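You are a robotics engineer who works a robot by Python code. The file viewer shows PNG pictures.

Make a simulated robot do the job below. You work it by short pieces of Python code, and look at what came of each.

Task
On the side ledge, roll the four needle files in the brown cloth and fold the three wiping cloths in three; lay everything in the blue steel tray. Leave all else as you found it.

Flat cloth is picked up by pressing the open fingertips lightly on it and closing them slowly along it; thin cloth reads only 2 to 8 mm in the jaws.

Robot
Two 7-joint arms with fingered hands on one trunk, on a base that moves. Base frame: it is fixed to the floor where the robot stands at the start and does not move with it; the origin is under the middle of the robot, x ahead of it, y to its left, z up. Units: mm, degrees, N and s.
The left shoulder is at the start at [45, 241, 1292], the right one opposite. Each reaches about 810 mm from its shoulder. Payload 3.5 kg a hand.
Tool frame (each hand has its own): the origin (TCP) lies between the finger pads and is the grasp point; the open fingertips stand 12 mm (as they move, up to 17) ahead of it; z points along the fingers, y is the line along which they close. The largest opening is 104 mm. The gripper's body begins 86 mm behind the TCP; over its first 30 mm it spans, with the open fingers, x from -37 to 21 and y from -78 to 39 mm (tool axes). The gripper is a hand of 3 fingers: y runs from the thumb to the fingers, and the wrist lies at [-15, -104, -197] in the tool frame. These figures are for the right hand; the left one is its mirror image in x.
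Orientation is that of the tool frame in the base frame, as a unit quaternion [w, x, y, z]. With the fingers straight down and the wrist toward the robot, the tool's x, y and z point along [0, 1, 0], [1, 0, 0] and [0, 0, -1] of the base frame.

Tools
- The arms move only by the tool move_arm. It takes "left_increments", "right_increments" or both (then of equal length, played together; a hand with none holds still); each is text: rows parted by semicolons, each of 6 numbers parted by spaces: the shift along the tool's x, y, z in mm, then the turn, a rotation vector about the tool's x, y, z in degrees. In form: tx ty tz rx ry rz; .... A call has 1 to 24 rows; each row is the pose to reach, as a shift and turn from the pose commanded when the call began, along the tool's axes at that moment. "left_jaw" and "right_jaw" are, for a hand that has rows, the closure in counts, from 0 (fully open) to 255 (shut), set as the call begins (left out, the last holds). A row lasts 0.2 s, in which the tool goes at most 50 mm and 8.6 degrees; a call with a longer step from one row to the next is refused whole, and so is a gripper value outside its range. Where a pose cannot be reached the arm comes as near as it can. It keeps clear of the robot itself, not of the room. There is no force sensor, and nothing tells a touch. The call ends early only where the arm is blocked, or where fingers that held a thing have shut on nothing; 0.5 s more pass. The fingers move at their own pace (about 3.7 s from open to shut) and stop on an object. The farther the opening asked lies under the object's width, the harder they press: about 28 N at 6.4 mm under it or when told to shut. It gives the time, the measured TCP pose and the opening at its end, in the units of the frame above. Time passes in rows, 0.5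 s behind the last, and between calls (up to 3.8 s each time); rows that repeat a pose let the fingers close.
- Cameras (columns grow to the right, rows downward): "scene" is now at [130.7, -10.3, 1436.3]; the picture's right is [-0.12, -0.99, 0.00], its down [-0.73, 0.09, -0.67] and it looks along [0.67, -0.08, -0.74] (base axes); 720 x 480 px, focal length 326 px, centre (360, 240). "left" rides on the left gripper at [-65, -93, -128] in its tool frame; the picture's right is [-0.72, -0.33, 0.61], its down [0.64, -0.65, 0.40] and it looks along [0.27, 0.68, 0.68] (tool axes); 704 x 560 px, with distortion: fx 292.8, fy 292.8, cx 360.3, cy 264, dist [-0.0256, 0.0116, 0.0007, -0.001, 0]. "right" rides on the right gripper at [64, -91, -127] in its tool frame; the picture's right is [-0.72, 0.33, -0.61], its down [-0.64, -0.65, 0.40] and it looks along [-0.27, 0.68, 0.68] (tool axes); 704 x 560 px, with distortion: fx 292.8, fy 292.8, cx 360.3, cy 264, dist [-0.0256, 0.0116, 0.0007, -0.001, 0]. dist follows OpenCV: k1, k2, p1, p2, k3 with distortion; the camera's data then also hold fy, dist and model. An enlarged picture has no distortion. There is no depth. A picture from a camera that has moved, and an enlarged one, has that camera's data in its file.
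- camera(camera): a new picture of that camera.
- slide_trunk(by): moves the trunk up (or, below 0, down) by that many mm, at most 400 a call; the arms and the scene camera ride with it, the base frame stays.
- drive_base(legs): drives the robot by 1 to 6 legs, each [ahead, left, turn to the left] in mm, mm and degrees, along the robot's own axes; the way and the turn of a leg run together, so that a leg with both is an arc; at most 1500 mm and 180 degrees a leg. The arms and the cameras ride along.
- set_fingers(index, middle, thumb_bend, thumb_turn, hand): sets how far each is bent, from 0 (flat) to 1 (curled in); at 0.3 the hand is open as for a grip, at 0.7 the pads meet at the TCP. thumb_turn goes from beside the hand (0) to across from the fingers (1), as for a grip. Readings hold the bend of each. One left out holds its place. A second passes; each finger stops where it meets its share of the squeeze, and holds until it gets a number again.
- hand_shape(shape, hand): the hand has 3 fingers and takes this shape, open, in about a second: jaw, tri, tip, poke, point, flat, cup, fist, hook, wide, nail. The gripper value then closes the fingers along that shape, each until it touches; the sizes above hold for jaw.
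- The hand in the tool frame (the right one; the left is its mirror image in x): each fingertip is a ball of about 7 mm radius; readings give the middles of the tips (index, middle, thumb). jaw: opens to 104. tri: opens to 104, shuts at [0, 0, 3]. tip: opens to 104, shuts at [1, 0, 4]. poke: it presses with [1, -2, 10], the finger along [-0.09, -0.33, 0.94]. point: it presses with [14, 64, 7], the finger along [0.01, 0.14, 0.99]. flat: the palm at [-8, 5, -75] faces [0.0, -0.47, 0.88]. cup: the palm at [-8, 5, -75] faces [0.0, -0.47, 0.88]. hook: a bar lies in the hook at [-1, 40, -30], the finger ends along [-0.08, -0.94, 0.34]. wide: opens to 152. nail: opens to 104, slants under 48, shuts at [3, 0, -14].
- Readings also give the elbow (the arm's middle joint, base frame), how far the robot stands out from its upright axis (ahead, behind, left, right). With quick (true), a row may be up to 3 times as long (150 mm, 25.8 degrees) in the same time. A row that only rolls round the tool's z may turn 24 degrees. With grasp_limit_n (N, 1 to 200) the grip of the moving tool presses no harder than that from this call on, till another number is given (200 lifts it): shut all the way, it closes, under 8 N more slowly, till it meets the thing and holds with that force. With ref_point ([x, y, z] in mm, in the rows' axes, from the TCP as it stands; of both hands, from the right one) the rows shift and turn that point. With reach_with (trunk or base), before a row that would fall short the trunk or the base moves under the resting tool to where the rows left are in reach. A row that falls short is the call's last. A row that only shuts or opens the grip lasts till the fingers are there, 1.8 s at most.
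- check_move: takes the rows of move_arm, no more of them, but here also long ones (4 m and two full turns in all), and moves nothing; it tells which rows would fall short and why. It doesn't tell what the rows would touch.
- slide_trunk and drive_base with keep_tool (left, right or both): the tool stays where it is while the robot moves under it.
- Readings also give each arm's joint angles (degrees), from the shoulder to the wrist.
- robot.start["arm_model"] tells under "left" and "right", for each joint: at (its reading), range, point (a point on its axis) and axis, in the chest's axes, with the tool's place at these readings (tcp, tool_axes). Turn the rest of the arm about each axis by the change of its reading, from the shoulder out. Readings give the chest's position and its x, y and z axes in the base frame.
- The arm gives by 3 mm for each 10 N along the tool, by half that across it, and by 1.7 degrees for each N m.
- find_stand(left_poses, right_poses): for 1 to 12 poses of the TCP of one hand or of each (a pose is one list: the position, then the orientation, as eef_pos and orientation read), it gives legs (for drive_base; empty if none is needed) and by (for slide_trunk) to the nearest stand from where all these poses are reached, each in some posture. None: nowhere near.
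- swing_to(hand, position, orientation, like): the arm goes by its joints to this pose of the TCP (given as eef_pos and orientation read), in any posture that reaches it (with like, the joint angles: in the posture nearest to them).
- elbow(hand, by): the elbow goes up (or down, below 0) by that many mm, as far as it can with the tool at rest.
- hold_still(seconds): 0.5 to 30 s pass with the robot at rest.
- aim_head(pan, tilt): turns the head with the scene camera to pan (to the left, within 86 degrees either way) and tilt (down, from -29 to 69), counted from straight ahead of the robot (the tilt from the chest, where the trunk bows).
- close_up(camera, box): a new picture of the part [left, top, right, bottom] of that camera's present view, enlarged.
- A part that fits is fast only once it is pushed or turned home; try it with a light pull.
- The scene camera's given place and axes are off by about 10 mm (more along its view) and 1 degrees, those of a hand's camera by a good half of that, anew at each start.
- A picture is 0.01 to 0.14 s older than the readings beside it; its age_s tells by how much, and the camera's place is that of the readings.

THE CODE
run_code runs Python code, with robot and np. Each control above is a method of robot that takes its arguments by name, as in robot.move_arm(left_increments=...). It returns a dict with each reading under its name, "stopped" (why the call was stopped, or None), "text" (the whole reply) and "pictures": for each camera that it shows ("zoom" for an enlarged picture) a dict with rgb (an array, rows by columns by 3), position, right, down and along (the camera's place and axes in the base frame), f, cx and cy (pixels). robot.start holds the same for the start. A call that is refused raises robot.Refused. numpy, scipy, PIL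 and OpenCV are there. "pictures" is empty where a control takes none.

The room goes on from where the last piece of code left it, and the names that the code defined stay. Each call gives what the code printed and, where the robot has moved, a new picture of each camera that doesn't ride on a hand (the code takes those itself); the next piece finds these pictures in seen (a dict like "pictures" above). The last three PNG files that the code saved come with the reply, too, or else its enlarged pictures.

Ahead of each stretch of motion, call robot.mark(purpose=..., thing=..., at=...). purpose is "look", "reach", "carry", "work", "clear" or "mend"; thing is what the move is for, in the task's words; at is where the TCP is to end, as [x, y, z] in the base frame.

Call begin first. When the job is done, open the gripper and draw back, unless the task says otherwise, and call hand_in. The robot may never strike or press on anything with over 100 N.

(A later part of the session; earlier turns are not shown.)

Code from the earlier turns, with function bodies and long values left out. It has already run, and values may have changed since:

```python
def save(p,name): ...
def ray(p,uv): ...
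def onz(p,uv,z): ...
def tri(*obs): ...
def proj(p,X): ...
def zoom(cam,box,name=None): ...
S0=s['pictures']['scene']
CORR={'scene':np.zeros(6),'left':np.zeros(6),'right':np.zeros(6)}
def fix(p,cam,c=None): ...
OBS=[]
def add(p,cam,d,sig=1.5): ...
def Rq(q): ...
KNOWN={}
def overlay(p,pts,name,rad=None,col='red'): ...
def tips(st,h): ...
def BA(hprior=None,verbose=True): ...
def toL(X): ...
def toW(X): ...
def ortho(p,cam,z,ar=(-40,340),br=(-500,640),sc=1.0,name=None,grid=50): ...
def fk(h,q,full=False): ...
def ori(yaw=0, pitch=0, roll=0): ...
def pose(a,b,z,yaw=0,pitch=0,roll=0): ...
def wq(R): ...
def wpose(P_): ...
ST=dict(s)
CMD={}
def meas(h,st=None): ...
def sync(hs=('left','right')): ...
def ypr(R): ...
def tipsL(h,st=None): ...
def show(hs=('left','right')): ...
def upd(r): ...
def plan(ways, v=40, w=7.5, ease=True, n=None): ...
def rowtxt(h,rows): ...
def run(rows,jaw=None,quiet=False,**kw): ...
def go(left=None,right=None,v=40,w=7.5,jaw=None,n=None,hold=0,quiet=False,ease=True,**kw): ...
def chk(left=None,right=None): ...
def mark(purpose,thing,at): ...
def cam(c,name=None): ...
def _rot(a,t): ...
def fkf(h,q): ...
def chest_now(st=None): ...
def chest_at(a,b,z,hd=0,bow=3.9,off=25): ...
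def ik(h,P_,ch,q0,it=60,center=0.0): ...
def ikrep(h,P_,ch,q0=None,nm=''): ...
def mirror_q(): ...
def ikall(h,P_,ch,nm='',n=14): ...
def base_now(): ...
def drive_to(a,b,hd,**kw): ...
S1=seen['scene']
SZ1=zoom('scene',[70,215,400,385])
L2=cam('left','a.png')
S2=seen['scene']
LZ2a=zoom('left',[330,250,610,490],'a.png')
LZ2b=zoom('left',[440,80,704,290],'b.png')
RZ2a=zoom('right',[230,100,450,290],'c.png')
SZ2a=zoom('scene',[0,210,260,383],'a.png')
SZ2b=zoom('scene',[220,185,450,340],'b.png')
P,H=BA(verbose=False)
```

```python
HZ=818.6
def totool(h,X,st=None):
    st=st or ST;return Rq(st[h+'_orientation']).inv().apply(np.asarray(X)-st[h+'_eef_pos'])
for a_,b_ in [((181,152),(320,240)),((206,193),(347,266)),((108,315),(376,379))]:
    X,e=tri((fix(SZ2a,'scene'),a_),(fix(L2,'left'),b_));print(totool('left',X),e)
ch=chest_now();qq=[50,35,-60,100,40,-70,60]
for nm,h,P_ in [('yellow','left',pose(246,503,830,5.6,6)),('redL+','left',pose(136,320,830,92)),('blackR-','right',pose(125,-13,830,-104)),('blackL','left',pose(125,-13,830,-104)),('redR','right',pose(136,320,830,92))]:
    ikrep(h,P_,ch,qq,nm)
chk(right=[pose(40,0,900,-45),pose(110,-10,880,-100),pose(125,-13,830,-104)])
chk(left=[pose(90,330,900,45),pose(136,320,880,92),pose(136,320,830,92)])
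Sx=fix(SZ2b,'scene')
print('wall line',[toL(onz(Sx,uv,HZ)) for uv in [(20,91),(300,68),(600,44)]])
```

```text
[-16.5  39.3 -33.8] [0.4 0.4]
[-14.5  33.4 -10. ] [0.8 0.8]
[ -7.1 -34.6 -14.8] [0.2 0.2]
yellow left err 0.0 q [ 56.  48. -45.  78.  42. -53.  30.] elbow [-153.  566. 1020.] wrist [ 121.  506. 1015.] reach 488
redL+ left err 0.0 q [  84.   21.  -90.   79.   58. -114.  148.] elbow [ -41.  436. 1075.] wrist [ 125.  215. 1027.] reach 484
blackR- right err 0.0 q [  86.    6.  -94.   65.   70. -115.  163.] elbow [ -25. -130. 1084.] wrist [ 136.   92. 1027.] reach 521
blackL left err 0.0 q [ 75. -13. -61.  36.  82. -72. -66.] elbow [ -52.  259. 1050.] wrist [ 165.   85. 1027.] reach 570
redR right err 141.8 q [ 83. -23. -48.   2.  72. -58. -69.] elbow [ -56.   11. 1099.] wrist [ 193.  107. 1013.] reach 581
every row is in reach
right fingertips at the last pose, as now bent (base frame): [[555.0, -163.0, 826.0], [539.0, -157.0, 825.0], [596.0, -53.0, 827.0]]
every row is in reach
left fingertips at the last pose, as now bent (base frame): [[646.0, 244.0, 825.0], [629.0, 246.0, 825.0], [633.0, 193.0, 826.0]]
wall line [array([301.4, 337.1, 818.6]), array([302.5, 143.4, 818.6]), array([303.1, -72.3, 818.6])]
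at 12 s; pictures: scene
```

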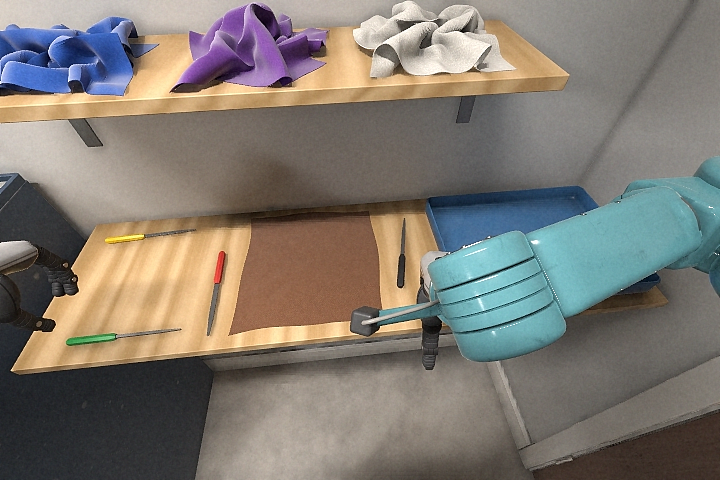

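```python
mark('reach','green and black needle files',[32.8,479,830])
go(left=[pose(32,478,890),pose(32.8,479,855),pose(32.8,479,830.3)],right=[pose(45,0,900,-48),pose(122,-12,868,-103.9),pose(124.8,-12.7,830.3,-103.9)],v=[40,40,14],jaw={'right':172})
print(tipsL('left'),tipsL('right'))
zoom('left',[300,250,560,450],'a.png');zoom('right',[150,250,410,450],'b.png')
```

```text
left tcp [ 33.4 478.5 832.2] ypr [-0.   0.1 -0.1] err [ 0.6 -0.5  1.9] w 35.8 elbow [-279.9  652.2 1126. ] q [51.9, 85.6, -68.3, 126.4, 37.6, -47.8, 60.8]
right tcp [125.4 -12.8 832.1] ypr [-104.     0.2    0.2] err [ 0.6 -0.1  1.8] w 32.2 elbow [ -18.3 -121.7 1120. ] q [94.7, 4.2, -109.1, 64.3, 84.2, -106.3, 164.8]
[[ 59.2 472.6 828.2]
 [ 59.4 489.4 828. ]
 [  6.6 478.3 829.2]] [[124.8 -36.8 828.4]
 [108.7 -33.7 827.7]
 [131.1  11.  828.4]]
at 15 s; pictures: scene, a.png, b.png
```

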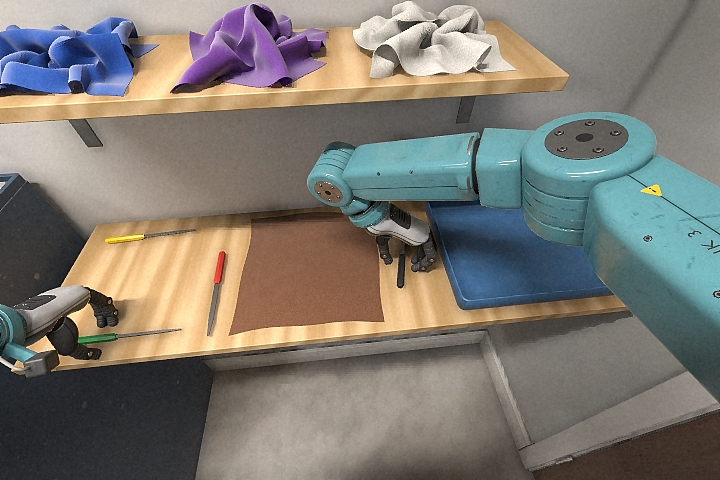

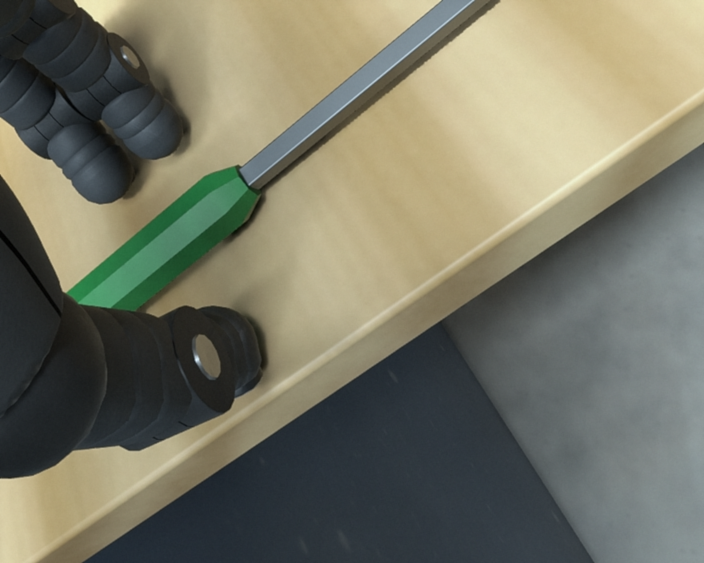

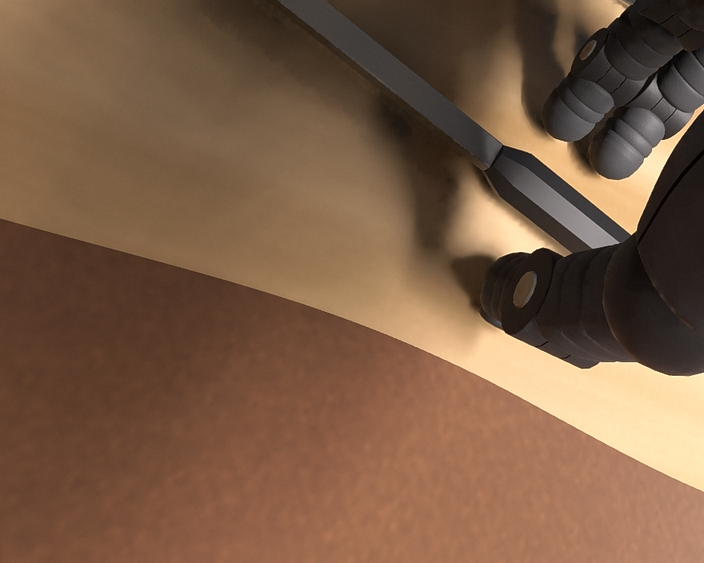

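```python
def sh(h,da=0,db=0,dz=0): return (CMD[h][0]+[da,db,dz],CMD[h][1])
go(left=sh('left',dz=2.2),right=sh('right',dz=2.2),n=1,hold=4,jaw={'left':255,'right':255},grasp_limit_n=12)
print(ST['left_fingertips'],ST['right_fingertips'])
mark('carry','green and black needle files',[100,190,842])
go(left=sh('left',dz=35),right=sh('right',dz=35),v=14)
zoom('left',[300,220,600,450],'a.png');zoom('right',[110,220,410,450],'b.png')
```

```text
left tcp [ 32.6 478.1 833.2] ypr [-0.  -0.1 -0.1] err [-0.2 -0.9  0.7] w 3.4 elbow [-280.9  652.  1127. ] q [52.0, 85.8, -68.1, 126.7, 38.0, -48.0, 60.7]
right tcp [125.4 -12.  832.8] ypr [-103.9   -0.     0.1] err [0.6 0.7 0.3] w 4.2 elbow [ -18.2 -122.7 1121. ] q [94.8, 4.3, -108.9, 64.7, 84.3, -106.3, 164.9]
[[-6.6, 8.4, 5.2], [11.5, 10.5, 4.7], [0.3, -14.8, 4.7]] [[6.3, 7.6, 4.8], [-11.1, 9.7, 3.7], [-0.1, -15.4, 4.4]]
left tcp [ 32.7 479.2 866.7] ypr [ 0.1  0.  -0.2] err [-0.1  0.2 -0.8] w 4.8 elbow [-288.3  653.9 1140. ] q [54.8, 88.4, -65.0, 129.5, 44.7, -51.0, 57.2]
right tcp [125.2 -12.9 866.3] ypr [-103.9    0.2    0. ] err [ 0.4 -0.2 -1.2] w 4.8 elbow [ -16.  -129.4 1139. ] q [98.0, 5.8, -106.7, 67.8, 85.8, -109.9, 165.4]
at 18 s; pictures: scene, a.png, b.png
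```

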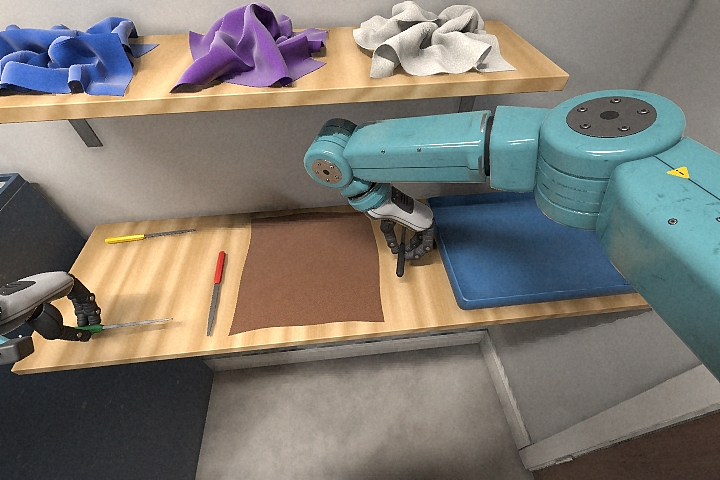

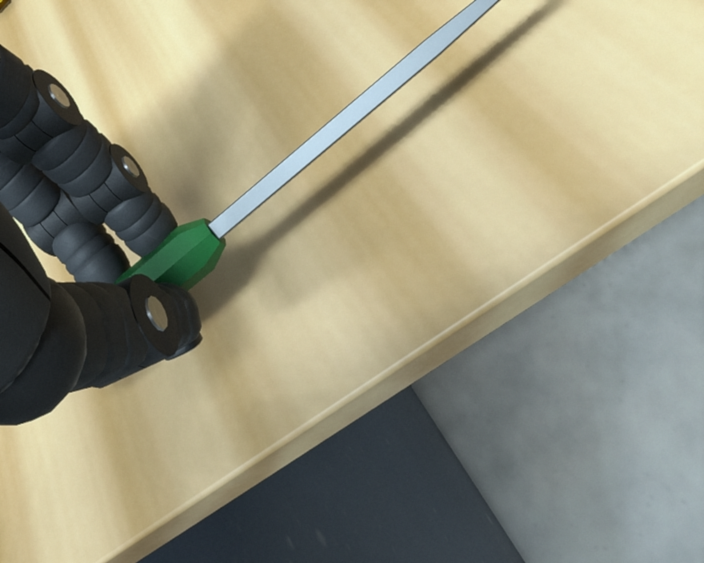

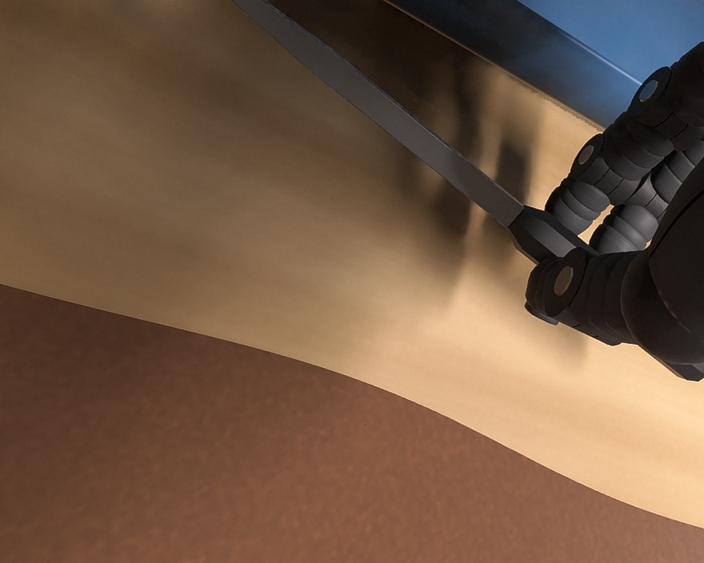

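```python
S3=seen['scene'];L3=cam('left','a.png');R3=cam('right','b.png');SZ3=zoom('scene',[20,200,470,360],'c.png')
```

```text
at 18 s; pictures: a.png, b.png, c.png
```

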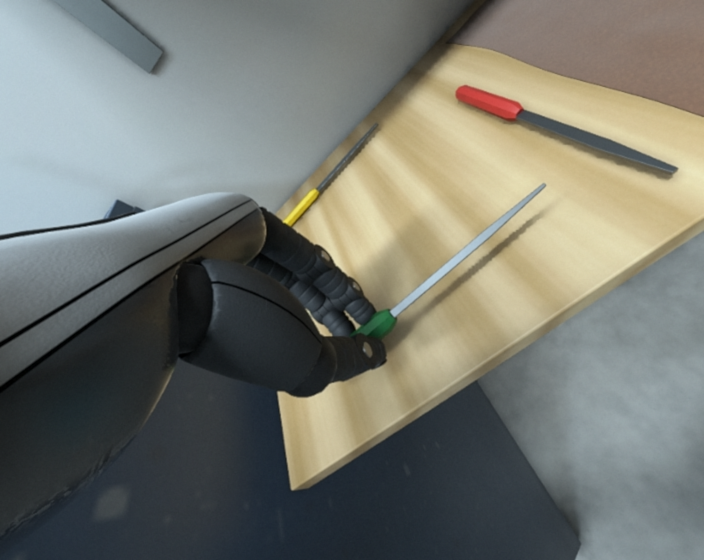

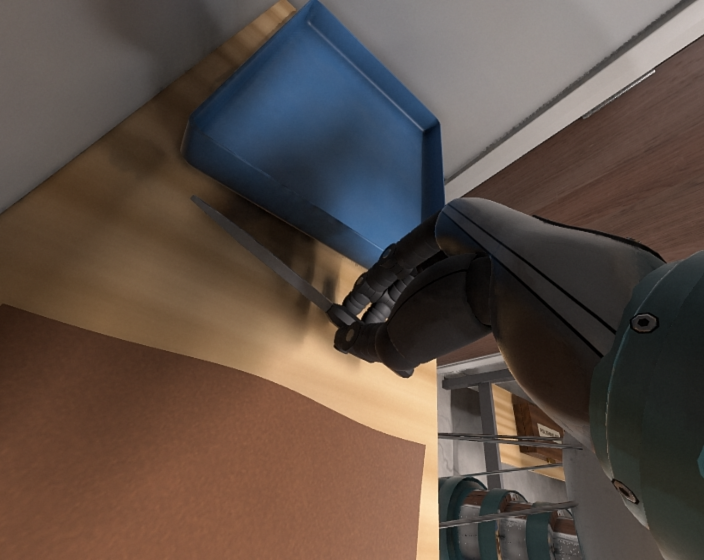

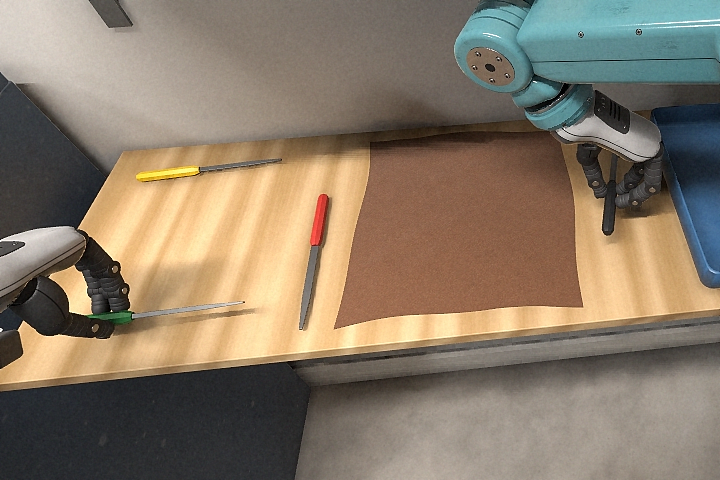

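```python
def T2(p1,c1,uv1,p2,c2,uv2):
    X,e=tri((fix(p1,c1),uv1),(fix(p2,c2),uv2));return toL(X),e[0]
gt,e=T2(SZ3,'scene',(245,302),L3,'left',(546,184));gj,e2=T2(SZ3,'scene',(132,317),L3,'left',(394,313));print(gt,e,gj,e2)
gy=np.degrees(np.arctan2(*(gt-gj)[[1,0]]));print('green dir',gy)
kt=toL(onz(fix(R3,'right'),(192,196),861));kj=toL(onz(fix(R3,'right'),(333,308),861));ky=np.degrees(np.arctan2(*(kt-kj)[[1,0]]));print(kt,kj,'black dir',ky)
yg=float(np.clip(-90-gy,-8,8))
mark('carry','green needle file',[101,194,836])
go(left=[pose(80,300,872,yg),pose(101,196,858,yg),pose(101,194,836.5,yg)],v=[42,36,14])
```

```text
[ 37.8 361.  855.8] 0.5218680082049886 [ 30.4 458.  861.7] 0.7503783019370901
green dir -85.62501702853197
[235.8 -38.8 861. ] [139.9 -15.5 861. ] black dir -13.624797313847546
left tcp [101.2 193.2 835.6] ypr [-4.3 -0.2 -0. ] err [ 0.2 -0.8 -0.9] w 5.6 elbow [-96.1 476.6 992. ] q [61.9, 29.0, -70.4, 113.3, 24.9, -88.0, 67.8]
at 20 s; pictures: scene
```

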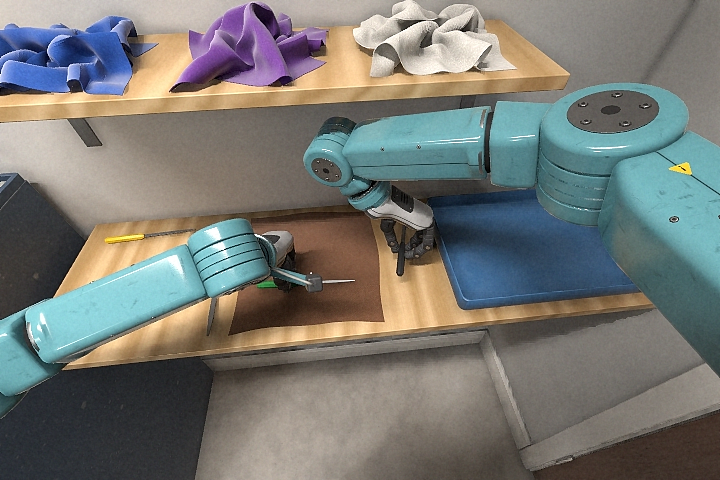

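```python
X,e=tri((fix(S0,'scene'),(116,170)),(fix(S1,'scene'),(83,212)),(fix(S2,'scene'),(20,174)));print('cab corner',toL(X),e)
mark('clear','green needle file',[105,205,875])
go(left=CMD['left'],n=1,hold=2,jaw={'left':183})
go(left=[sh('left',0,0,18),pose(125,260,885,-2)],v=[18,40])
zoom('scene',[200,200,440,360],'a.png')
```

```text
cab corner [288.6 638.1 962.2] [0.8 1.  0.2]
left tcp [101.3 193.8 835.7] ypr [-4.3 -0.2 -0. ] err [ 0.3 -0.2 -0.8] w 29.4 elbow [-96.1 476.6 992. ] q [61.8, 29.1, -70.3, 113.3, 24.9, -87.9, 67.8]
left tcp [125.3 259.7 884. ] ypr [-2.  -0.1 -0.1] err [ 0.3 -0.3 -1. ] w 29.4 elbow [-104.5  521.8 1025. ] q [65.9, 38.6, -63.7, 115.8, 34.4, -87.5, 62.9]
at 23 s; pictures: scene, a.png
```

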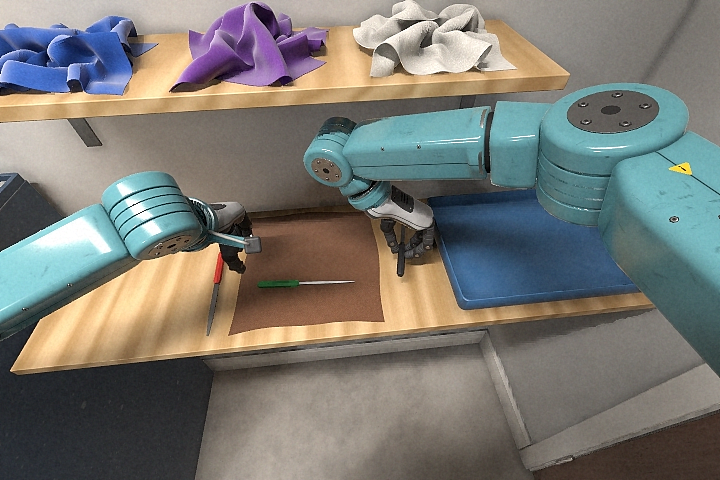

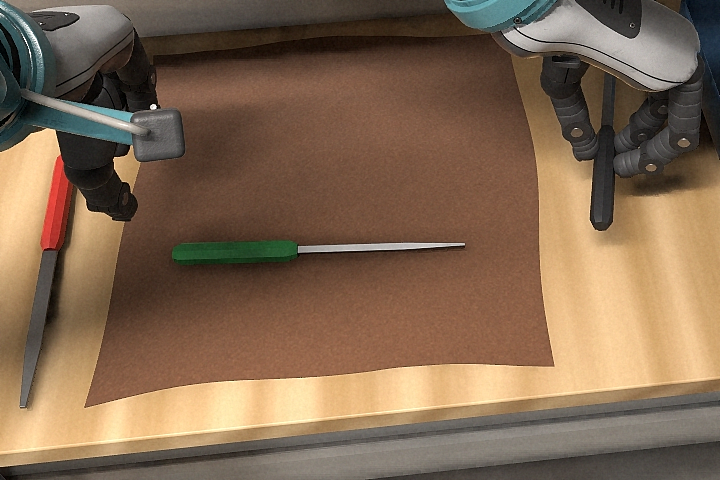

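```python
Zx=fix(zoom('scene',[200,200,440,360]),'scene')
print([toL(onz(Zx,uv,827.5)) for uv in [(172,254),(298,250),(465,244)]])
mark('carry','black needle file',[112,128,841])
go(left=[pose(190,400,875,3,2),pose(243,501,862,5.6,4),pose(245.9,503.5,833.5,5.6,4)],right=[pose(120,50,866,-55),pose(115,127,862,0),pose(115,128,841,0)],v=[42,40,14])
zoom('left',[250,220,560,450],'a.png');zoom('right',[110,160,450,450],'b.png')
```

```text
[array([105.2, 247.2, 827.5]), array([ 99.8, 174.2, 827.5]), array([ 93.1,  76.9, 827.5])]
left tcp [245.7 503.5 833.5] ypr [ 5.7  3.7 -0.1] err [-0.2  0.  -0. ] w 29.7 elbow [-143.2  572.2 1044. ] q [63.2, 50.7, -56.6, 76.1, 47.6, -51.8, 32.0]
right tcp [115.7 127.7 840.1] ypr [-0.3  0.1 -0.2] err [ 0.7 -0.3 -0.9] w 4.2 elbow [ -15.7 -137.5 1156. ] q [102.1, 7.0, -115.5, 97.6, 49.4, -70.7, 106.2]
at 27 s; pictures: scene, a.png, b.png
```

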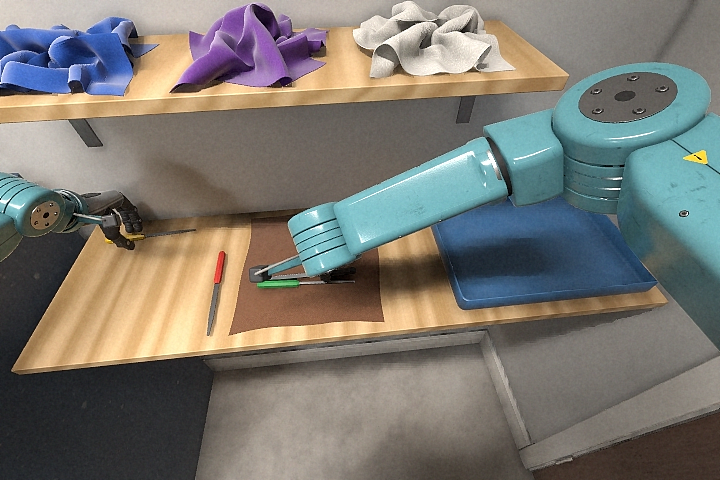

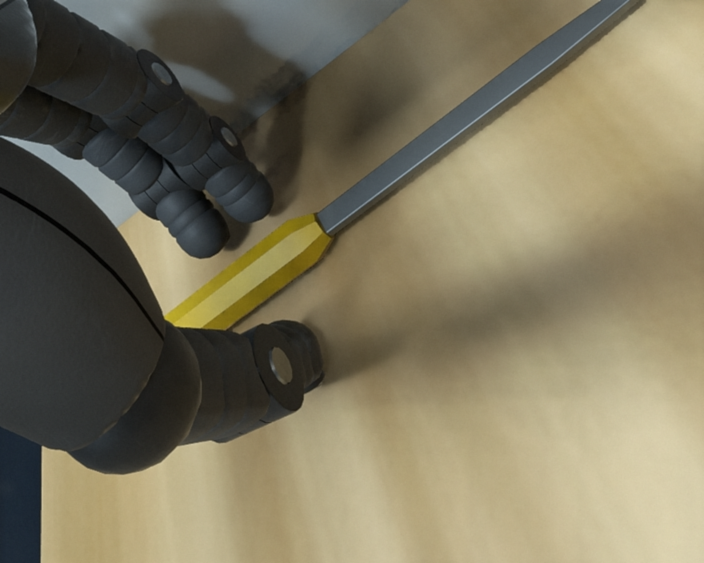

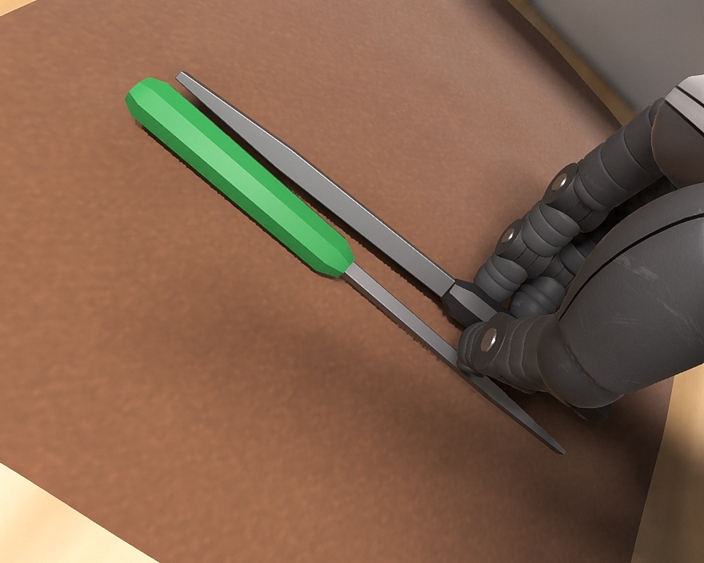

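```python
mark('reach','yellow needle file',CMD['left'][0])
go(left=CMD['left'],right=CMD['right'],n=1,hold=3,jaw={'left':255,'right':200})
mark('carry','yellow needle file',[130,194,841])
go(left=[sh('left',-3,0,22),pose(185,350,868,2,2),pose(150,250,868,0)],right=[sh('right',0,0,24),pose(70,10,890,5),pose(30,-70,900,10)],v=[14,40,40])
L4=cam('left','a.png');SZ4=zoom('scene',[200,200,440,360],'b.png')
```

```text
left tcp [245.6 503.2 833.7] ypr [ 5.7  3.7 -0.1] err [-0.3 -0.3  0.2] w 5.6 elbow [-143.2  572.2 1044. ] q [63.2, 50.8, -56.5, 76.2, 47.5, -51.9, 32.0]
right tcp [115.6 127.8 840.1] ypr [-0.3  0.1 -0.2] err [ 0.6 -0.2 -0.9] w 22.1 elbow [ -15.7 -137.5 1156. ] q [102.2, 7.0, -115.5, 97.6, 49.4, -70.7, 106.3]
left tcp [150.3 249.5 866.7] ypr [-0.1 -0.   0.2] err [ 0.3 -0.5 -1.3] w 5.6 elbow [ -95.1  501.1 1017. ] q [65.7, 34.1, -64.7, 108.1, 31.5, -85.4, 62.3]
right tcp [ 30.8 -69.6 899.6] ypr [10.  -0.  -0.2] err [ 0.8  0.4 -0.4] w 22.1 elbow [-124.8 -356.  1202. ] q [118.0, 53.6, -125.1, 139.2, 41.5, -63.7, 90.8]
at 32 s; pictures: scene, a.png, b.png
```

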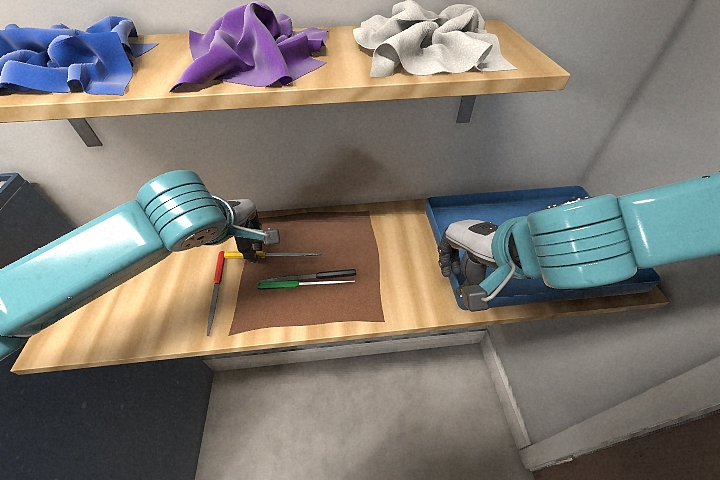

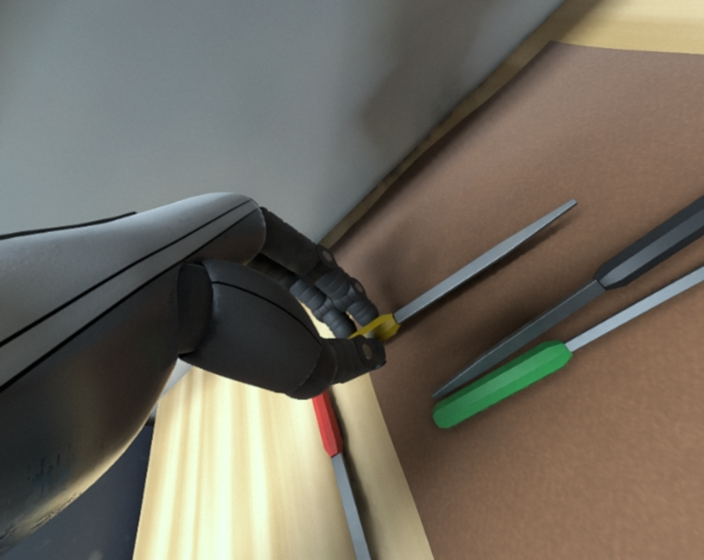

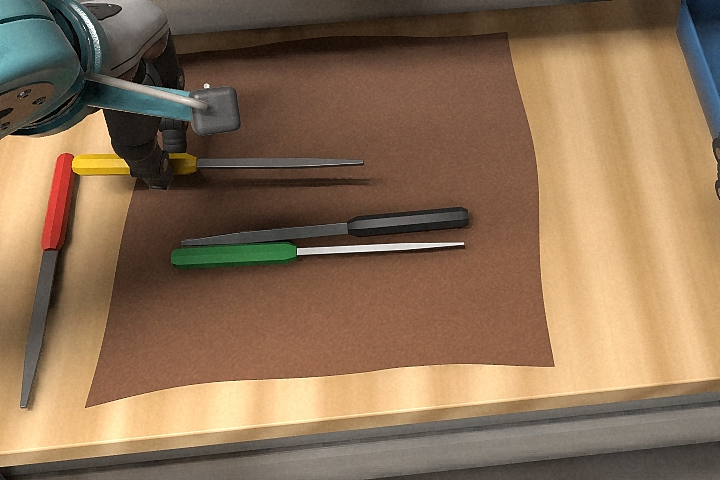

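```python
Zx=fix(SZ4,'scene')
print('black',[toL(onz(Zx,uv,827.5)) for uv in [(182,243),(348,228),(468,216)]])
yt,e=T2(SZ4,'scene',(364,162),L4,'left',(576,202));yj,e2=T2(SZ4,'scene',(197,163),L4,'left',(396,320));print(yt,e,yj,e2)
gy=np.degrees(np.arctan2(*(yt-yj)[[1,0]]));print('yellow dir',gy)
yg=float(np.clip(-90-gy,-8,8))
go(left=[pose(134,198,858,yg),pose(131,195,840.5,yg)],v=[36,12])
mark('clear','yellow needle file',[135,215,870])
go(left=CMD['left'],n=1,hold=2,jaw={'left':200},quiet=True)
mark('reach','red needle file',[136,320,832.5])
go(left=[sh('left',0,0,22),pose(132,260,874,45)],v=[16,40],quiet=True)
go(left=[pose(136,319,860,92),pose(136.2,319.8,832.6,92)],v=[40,14],jaw={'left':178})
zoom('left',[250,220,560,450],'a.png');SZ5=zoom('scene',[200,200,440,360],'b.png')
```

```text
black [array([112.5, 242.5, 827.5]), array([112.3, 145.1, 827.5]), array([113. ,  73.4, 827.5])]
[137.1 132.1 857.6] 0.050434215736385554 [144.5 229.2 861.4] 0.3557315268228911
yellow dir -94.36126481134902
left tcp [130.5 194.2 839.1] ypr [ 4.4 -0.1  0.1] err [-0.5 -0.8 -1.4] w 5.6 elbow [-85.3 454.1 992. ] q [62.9, 24.4, -68.5, 105.9, 23.0, -91.5, 71.4]
left tcp [136.5 319.5 832.5] ypr [92.   0.1  0.1] err [ 0.3 -0.3 -0.1] w 29.1 elbow [ -32.3  433.4 1102. ] q [90.4, 20.5, -99.9, 79.4, 66.5, -108.5, 151.6]
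at 39 s; pictures: scene, a.png, b.png
```

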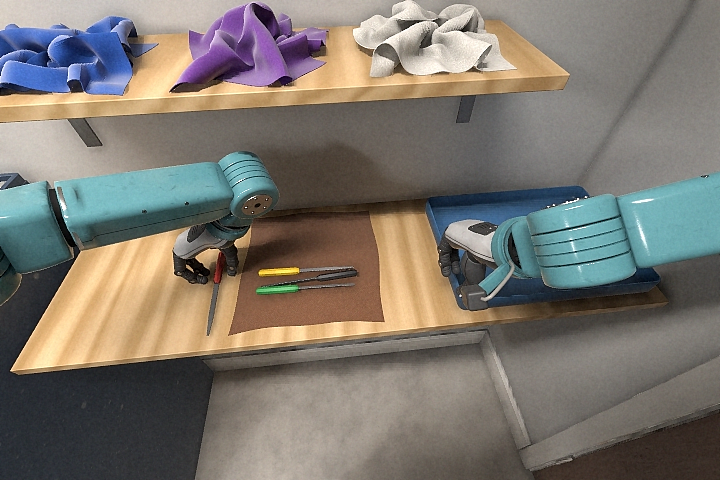

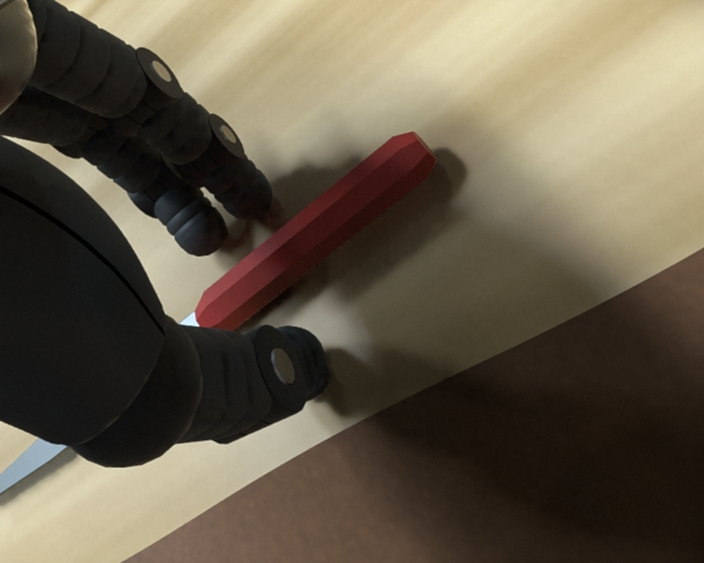

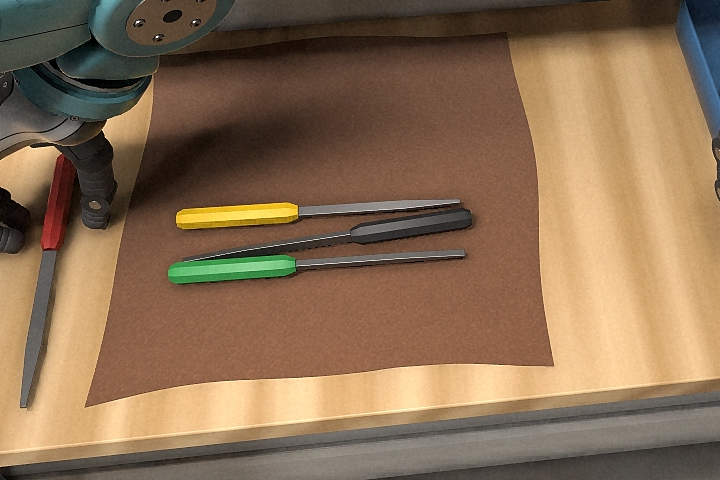

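```python
go(left=CMD['left'],n=1,hold=3,jaw={'left':255})
mark('carry','red needle file',[145,127,842])
go(left=[sh('left',0,0,24),pose(140,235,868,50),pose(146,132,866,2)],v=[14,40,40])
L5=cam('left','a.png');SZ6=zoom('scene',[200,200,440,360],'b.png')
```

```text
left tcp [136.5 319.5 832.3] ypr [92.   0.1  0.2] err [ 0.3 -0.3 -0.3] w 7.8 elbow [ -32.3  433.4 1102. ] q [90.3, 20.5, -99.9, 79.4, 66.4, -108.6, 151.5]
left tcp [146.3 131.5 865. ] ypr [ 2.2 -0.2  0.2] err [ 0.3 -0.5 -1. ] w 7.8 elbow [ -20.5  398.8 1154. ] q [101.3, 13.6, -109.5, 96.5, 50.5, -71.7, 97.6]
at 45 s; pictures: scene, a.png, b.png
```

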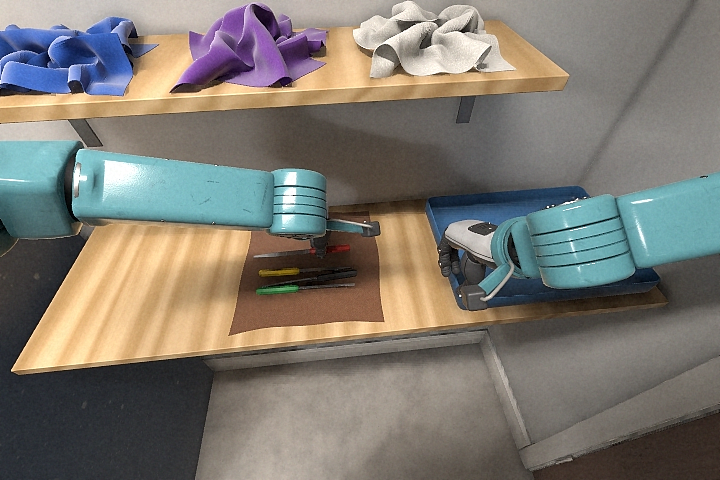

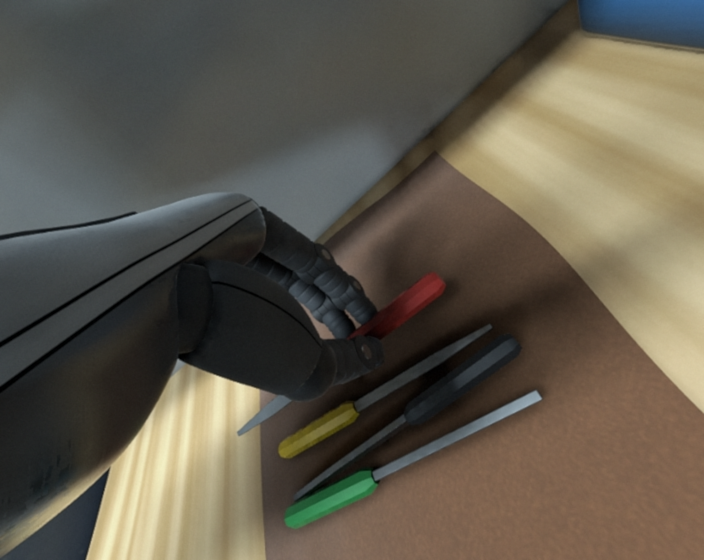

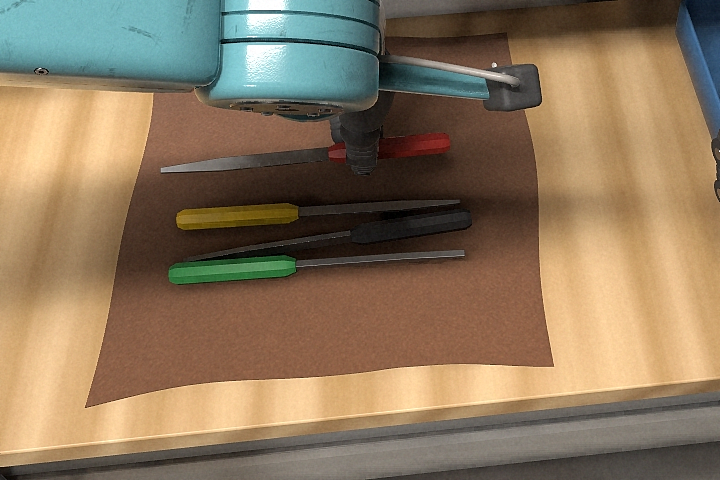

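```python
go(left=[pose(141,126,843.5,-2)],v=12,quiet=True)
mark('clear','red needle file',[130,150,875])
go(left=CMD['left'],n=1,hold=2,jaw={'left':195},quiet=True)
mark('reach','brown cloth',[46,268,845])
go(left=[sh('left',0,0,24),pose(85,215,872),pose(47,268,850)],right=[sh('right',0,0,0),pose(36,-15,885,5),pose(43,54,850)],v=[16,40,30],jaw=None)
SZ7=zoom('scene',[200,200,440,360],'a.png');L6=cam('left','b.png');R6=cam('right','c.png')
```

```text
left tcp [ 46.6 267.4 849.2] ypr [-0.  -0.2 -0.1] err [-0.4 -0.6 -0.8] w 22.4 elbow [ -81.   538.9 1157. ] q [103.5, 42.5, -119.1, 131.2, 35.2, -73.3, 104.1]
right tcp [ 44.   53.5 849.3] ypr [-0.1 -0.3 -0.3] err [ 1.  -0.5 -0.7] w 22.1 elbow [ -28.4 -214.5 1159. ] q [103.1, 21.8, -116.3, 123.3, 42.2, -80.0, 113.8]
at 50 s; pictures: scene, a.png, b.png, c.png
```

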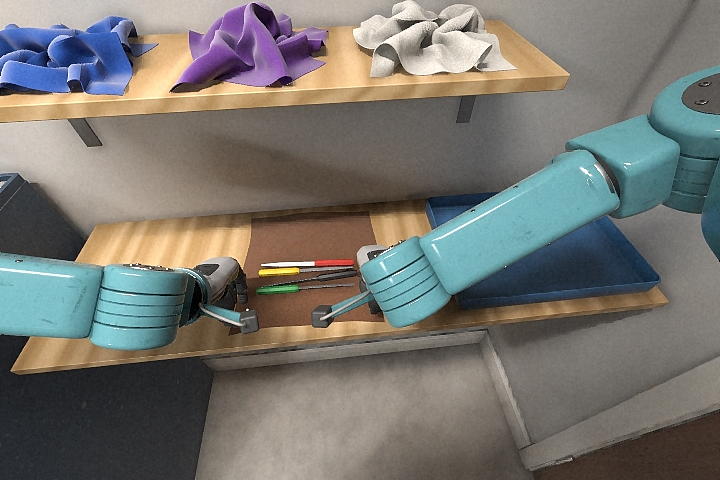

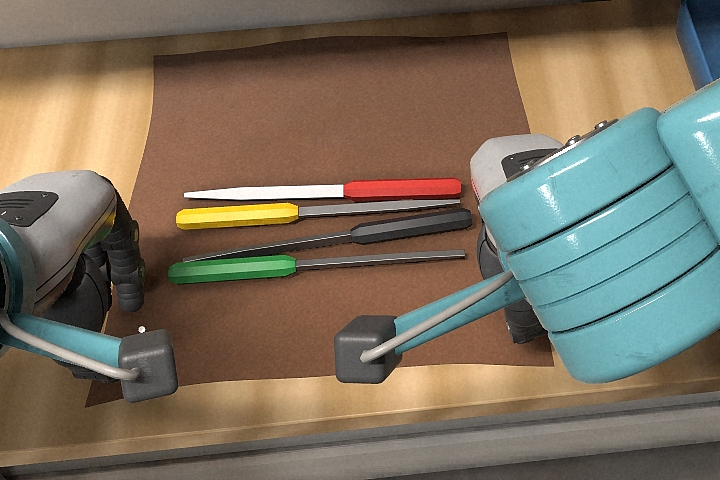

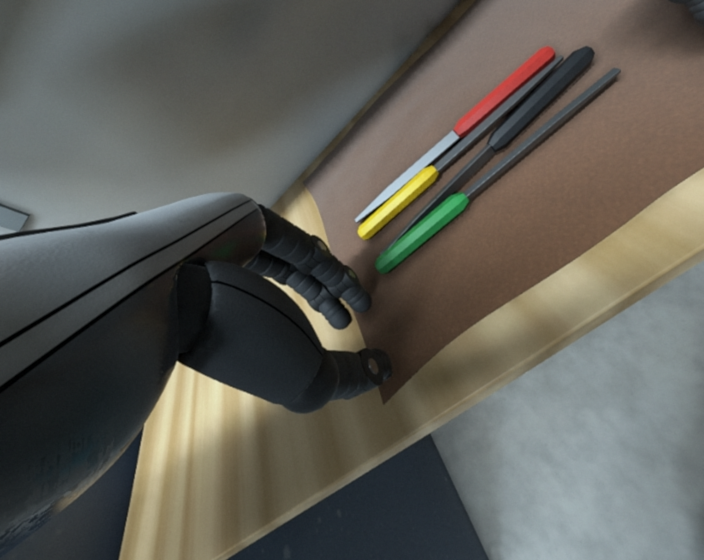

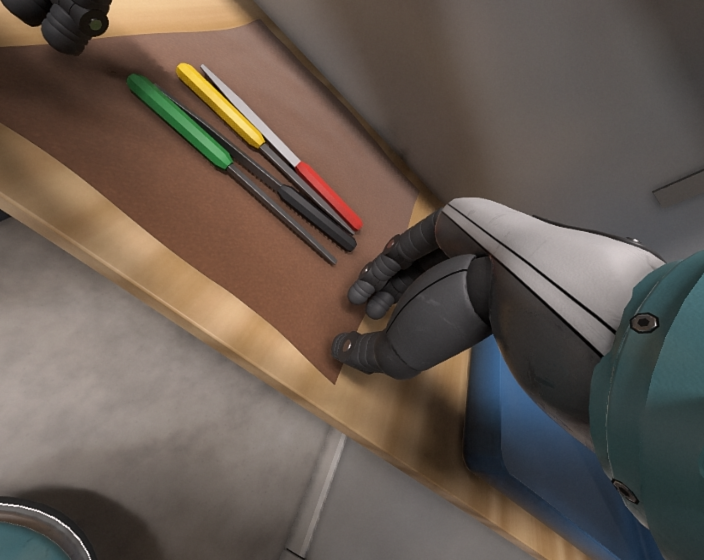

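```python
mark('reach','brown cloth',[49,268,832.5])
go(left=[pose(49,268,832.6,0,1.5)],right=[pose(45,54,832.6,0,1.5)],v=8,jaw={'left':170,'right':170})
print(tipsL('left'),tipsL('right'))
go(left=CMD['left'],right=CMD['right'],n=1,hold=5,jaw={'left':255,'right':255},grasp_limit_n=20)
print(ST['left_fingertips'],ST['right_fingertips'])
zoom('left',[280,230,520,430],'a.png');zoom('right',[190,230,430,430],'b.png');zoom('scene',[200,200,440,360],'c.png')
```

```text
left tcp [ 48.7 267.6 833. ] ypr [-0.   1.2 -0.2] err [-0.3 -0.4  0.4] w 32.2 elbow [ -79.7  537.1 1143. ] q [100.3, 42.0, -119.9, 129.9, 30.2, -73.3, 105.7]
right tcp [ 45.5  54.2 832.7] ypr [-0.   1.3 -0.2] err [0.5 0.2 0.1] w 33.0 elbow [ -27.9 -211.4 1145. ] q [100.4, 21.1, -117.9, 122.2, 37.5, -80.2, 115.4]
[[ 73.3 261.6 828.5]
 [ 72.4 279.6 828.8]
 [ 23.8 267.6 829.7]] [[ 69.   59.7 829.4]
 [ 69.2  43.2 829. ]
 [ 20.6  53.8 828.5]]
left tcp [ 48.8 267.8 832.1] ypr [ 0.1  1.3 -0.2] err [-0.2 -0.2 -0.5] w 0.0 elbow [ -79.7  537.1 1143. ] q [100.2, 42.0, -120.0, 129.9, 30.0, -73.3, 105.8]
right tcp [ 45.6  54.6 832.5] ypr [-0.   1.3 -0.1] err [ 0.6  0.6 -0.1] w 0.0 elbow [ -27.  -211.3 1145. ] q [100.4, 21.1, -117.9, 122.3, 37.4, -80.2, 115.5]
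[[-6.3, 2.7, 4.2], [10.3, -2.7, 2.6], [0.3, -2.5, 3.0]] [[4.9, -3.1, 2.1], [-13.0, 0.2, 4.5], [-2.4, -8.4, 2.9]]
at 55 s; pictures: scene, a.png, b.png, c.png
```

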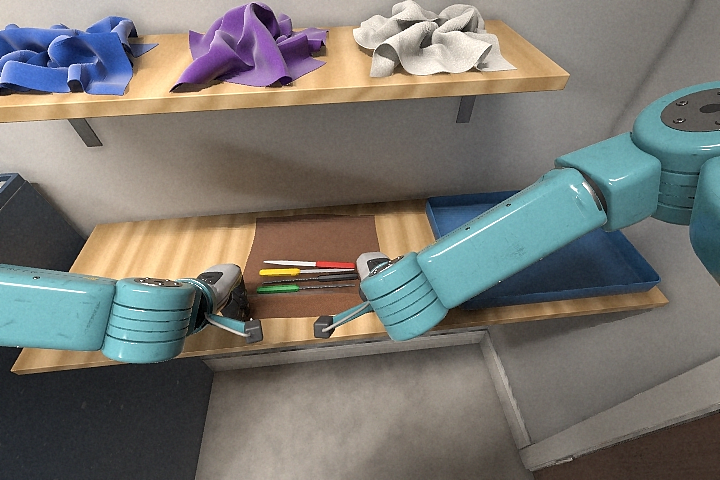

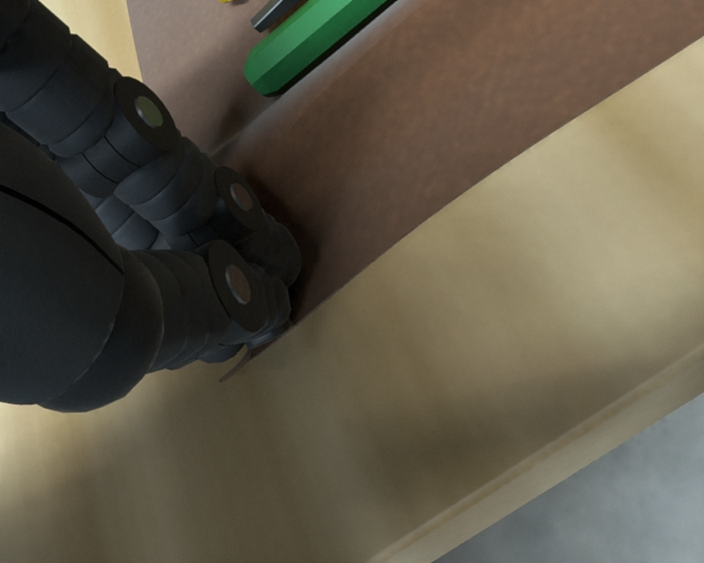

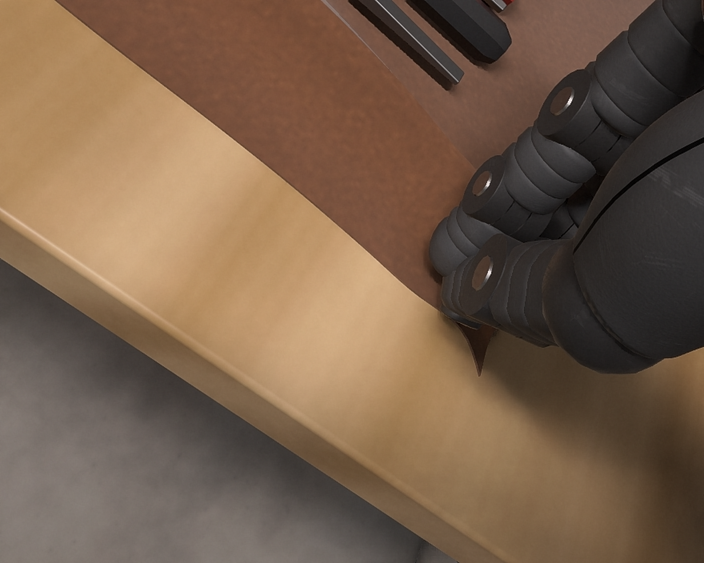

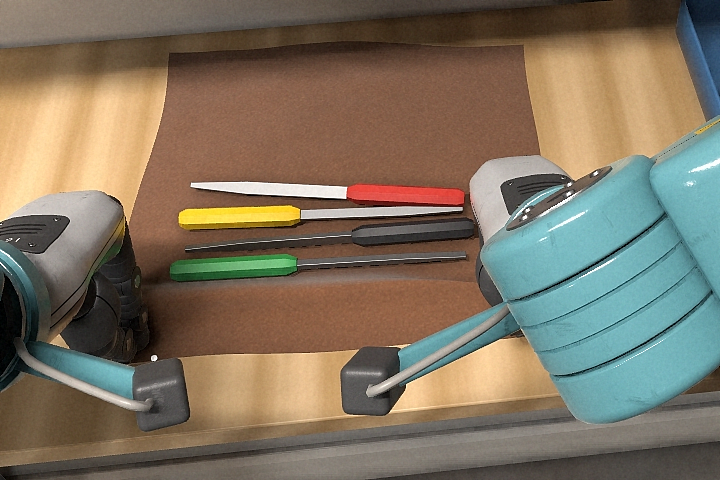

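```python
mark('work','brown cloth',[52,268,860])
go(left=sh('left',3,0,25),right=sh('right',5,0,25),v=10)
zoom('left',[280,230,520,430],'a.png');zoom('right',[190,230,430,430],'b.png');zoom('scene',[200,200,440,360],'c.png')
```

```text
left tcp [ 52.  267.3 856.6] ypr [-0.   1.3 -0.2] err [-0.  -0.7 -1. ] w 0.0 elbow [ -81.1  539.9 1160. ] q [104.4, 42.6, -119.0, 131.6, 34.6, -73.7, 104.4]
right tcp [ 50.9  53.7 856.4] ypr [-0.   1.3 -0.2] err [ 0.9 -0.3 -1.2] w 0.0 elbow [ -28.3 -215.5 1164. ] q [104.1, 21.9, -116.3, 123.4, 41.5, -80.1, 113.9]
at 56 s; pictures: scene, a.png, b.png, c.png
```

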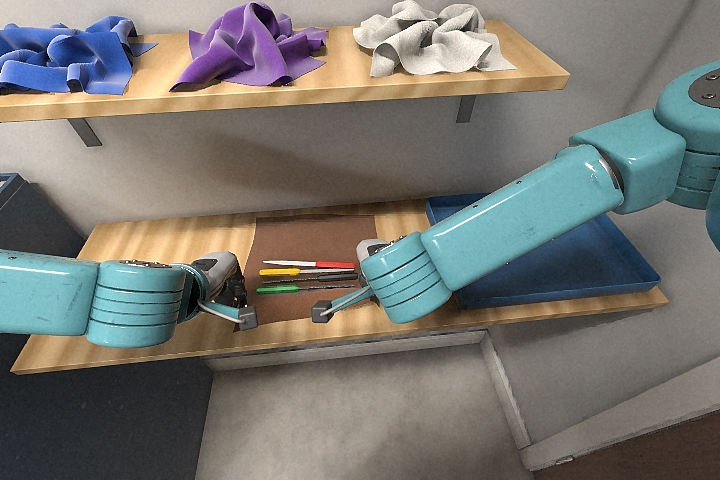

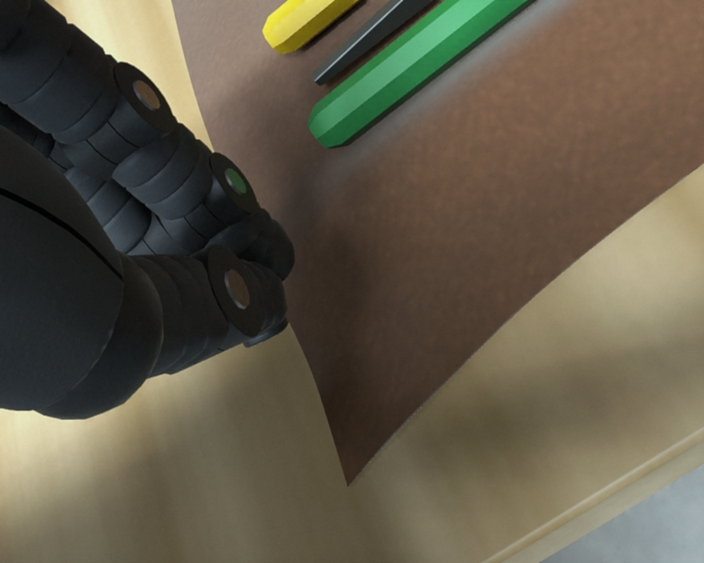

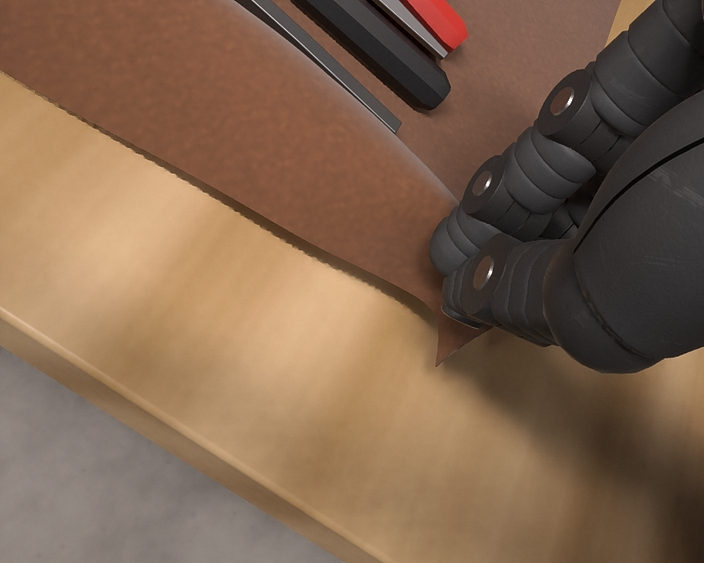

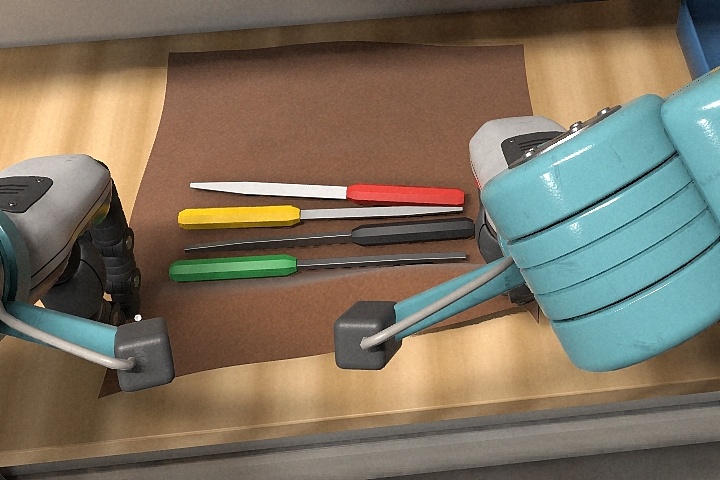

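```python
L7=cam('left','a.png');R7=cam('right');Zr=zoom('right',[290,290,400,390],'b.png');Zs=zoom('scene',[340,270,420,335],'c.png')
print(ST['left_fingertips'],ST['right_fingertips'],ST['left_bend'],ST['right_bend'])
```

```text
[[-4.7, 4.3, 4.6], [10.7, 0.7, 3.0], [1.0, -3.2, 1.3]] [[6.1, -3.7, 2.0], [-13.0, 0.2, 4.5], [-2.8, -7.8, 3.9]] [0.7, 0.72, 0.7, 1.0] [0.72, 0.72, 0.7, 1.0]
at 56 s; pictures: a.png, b.png, c.png
```

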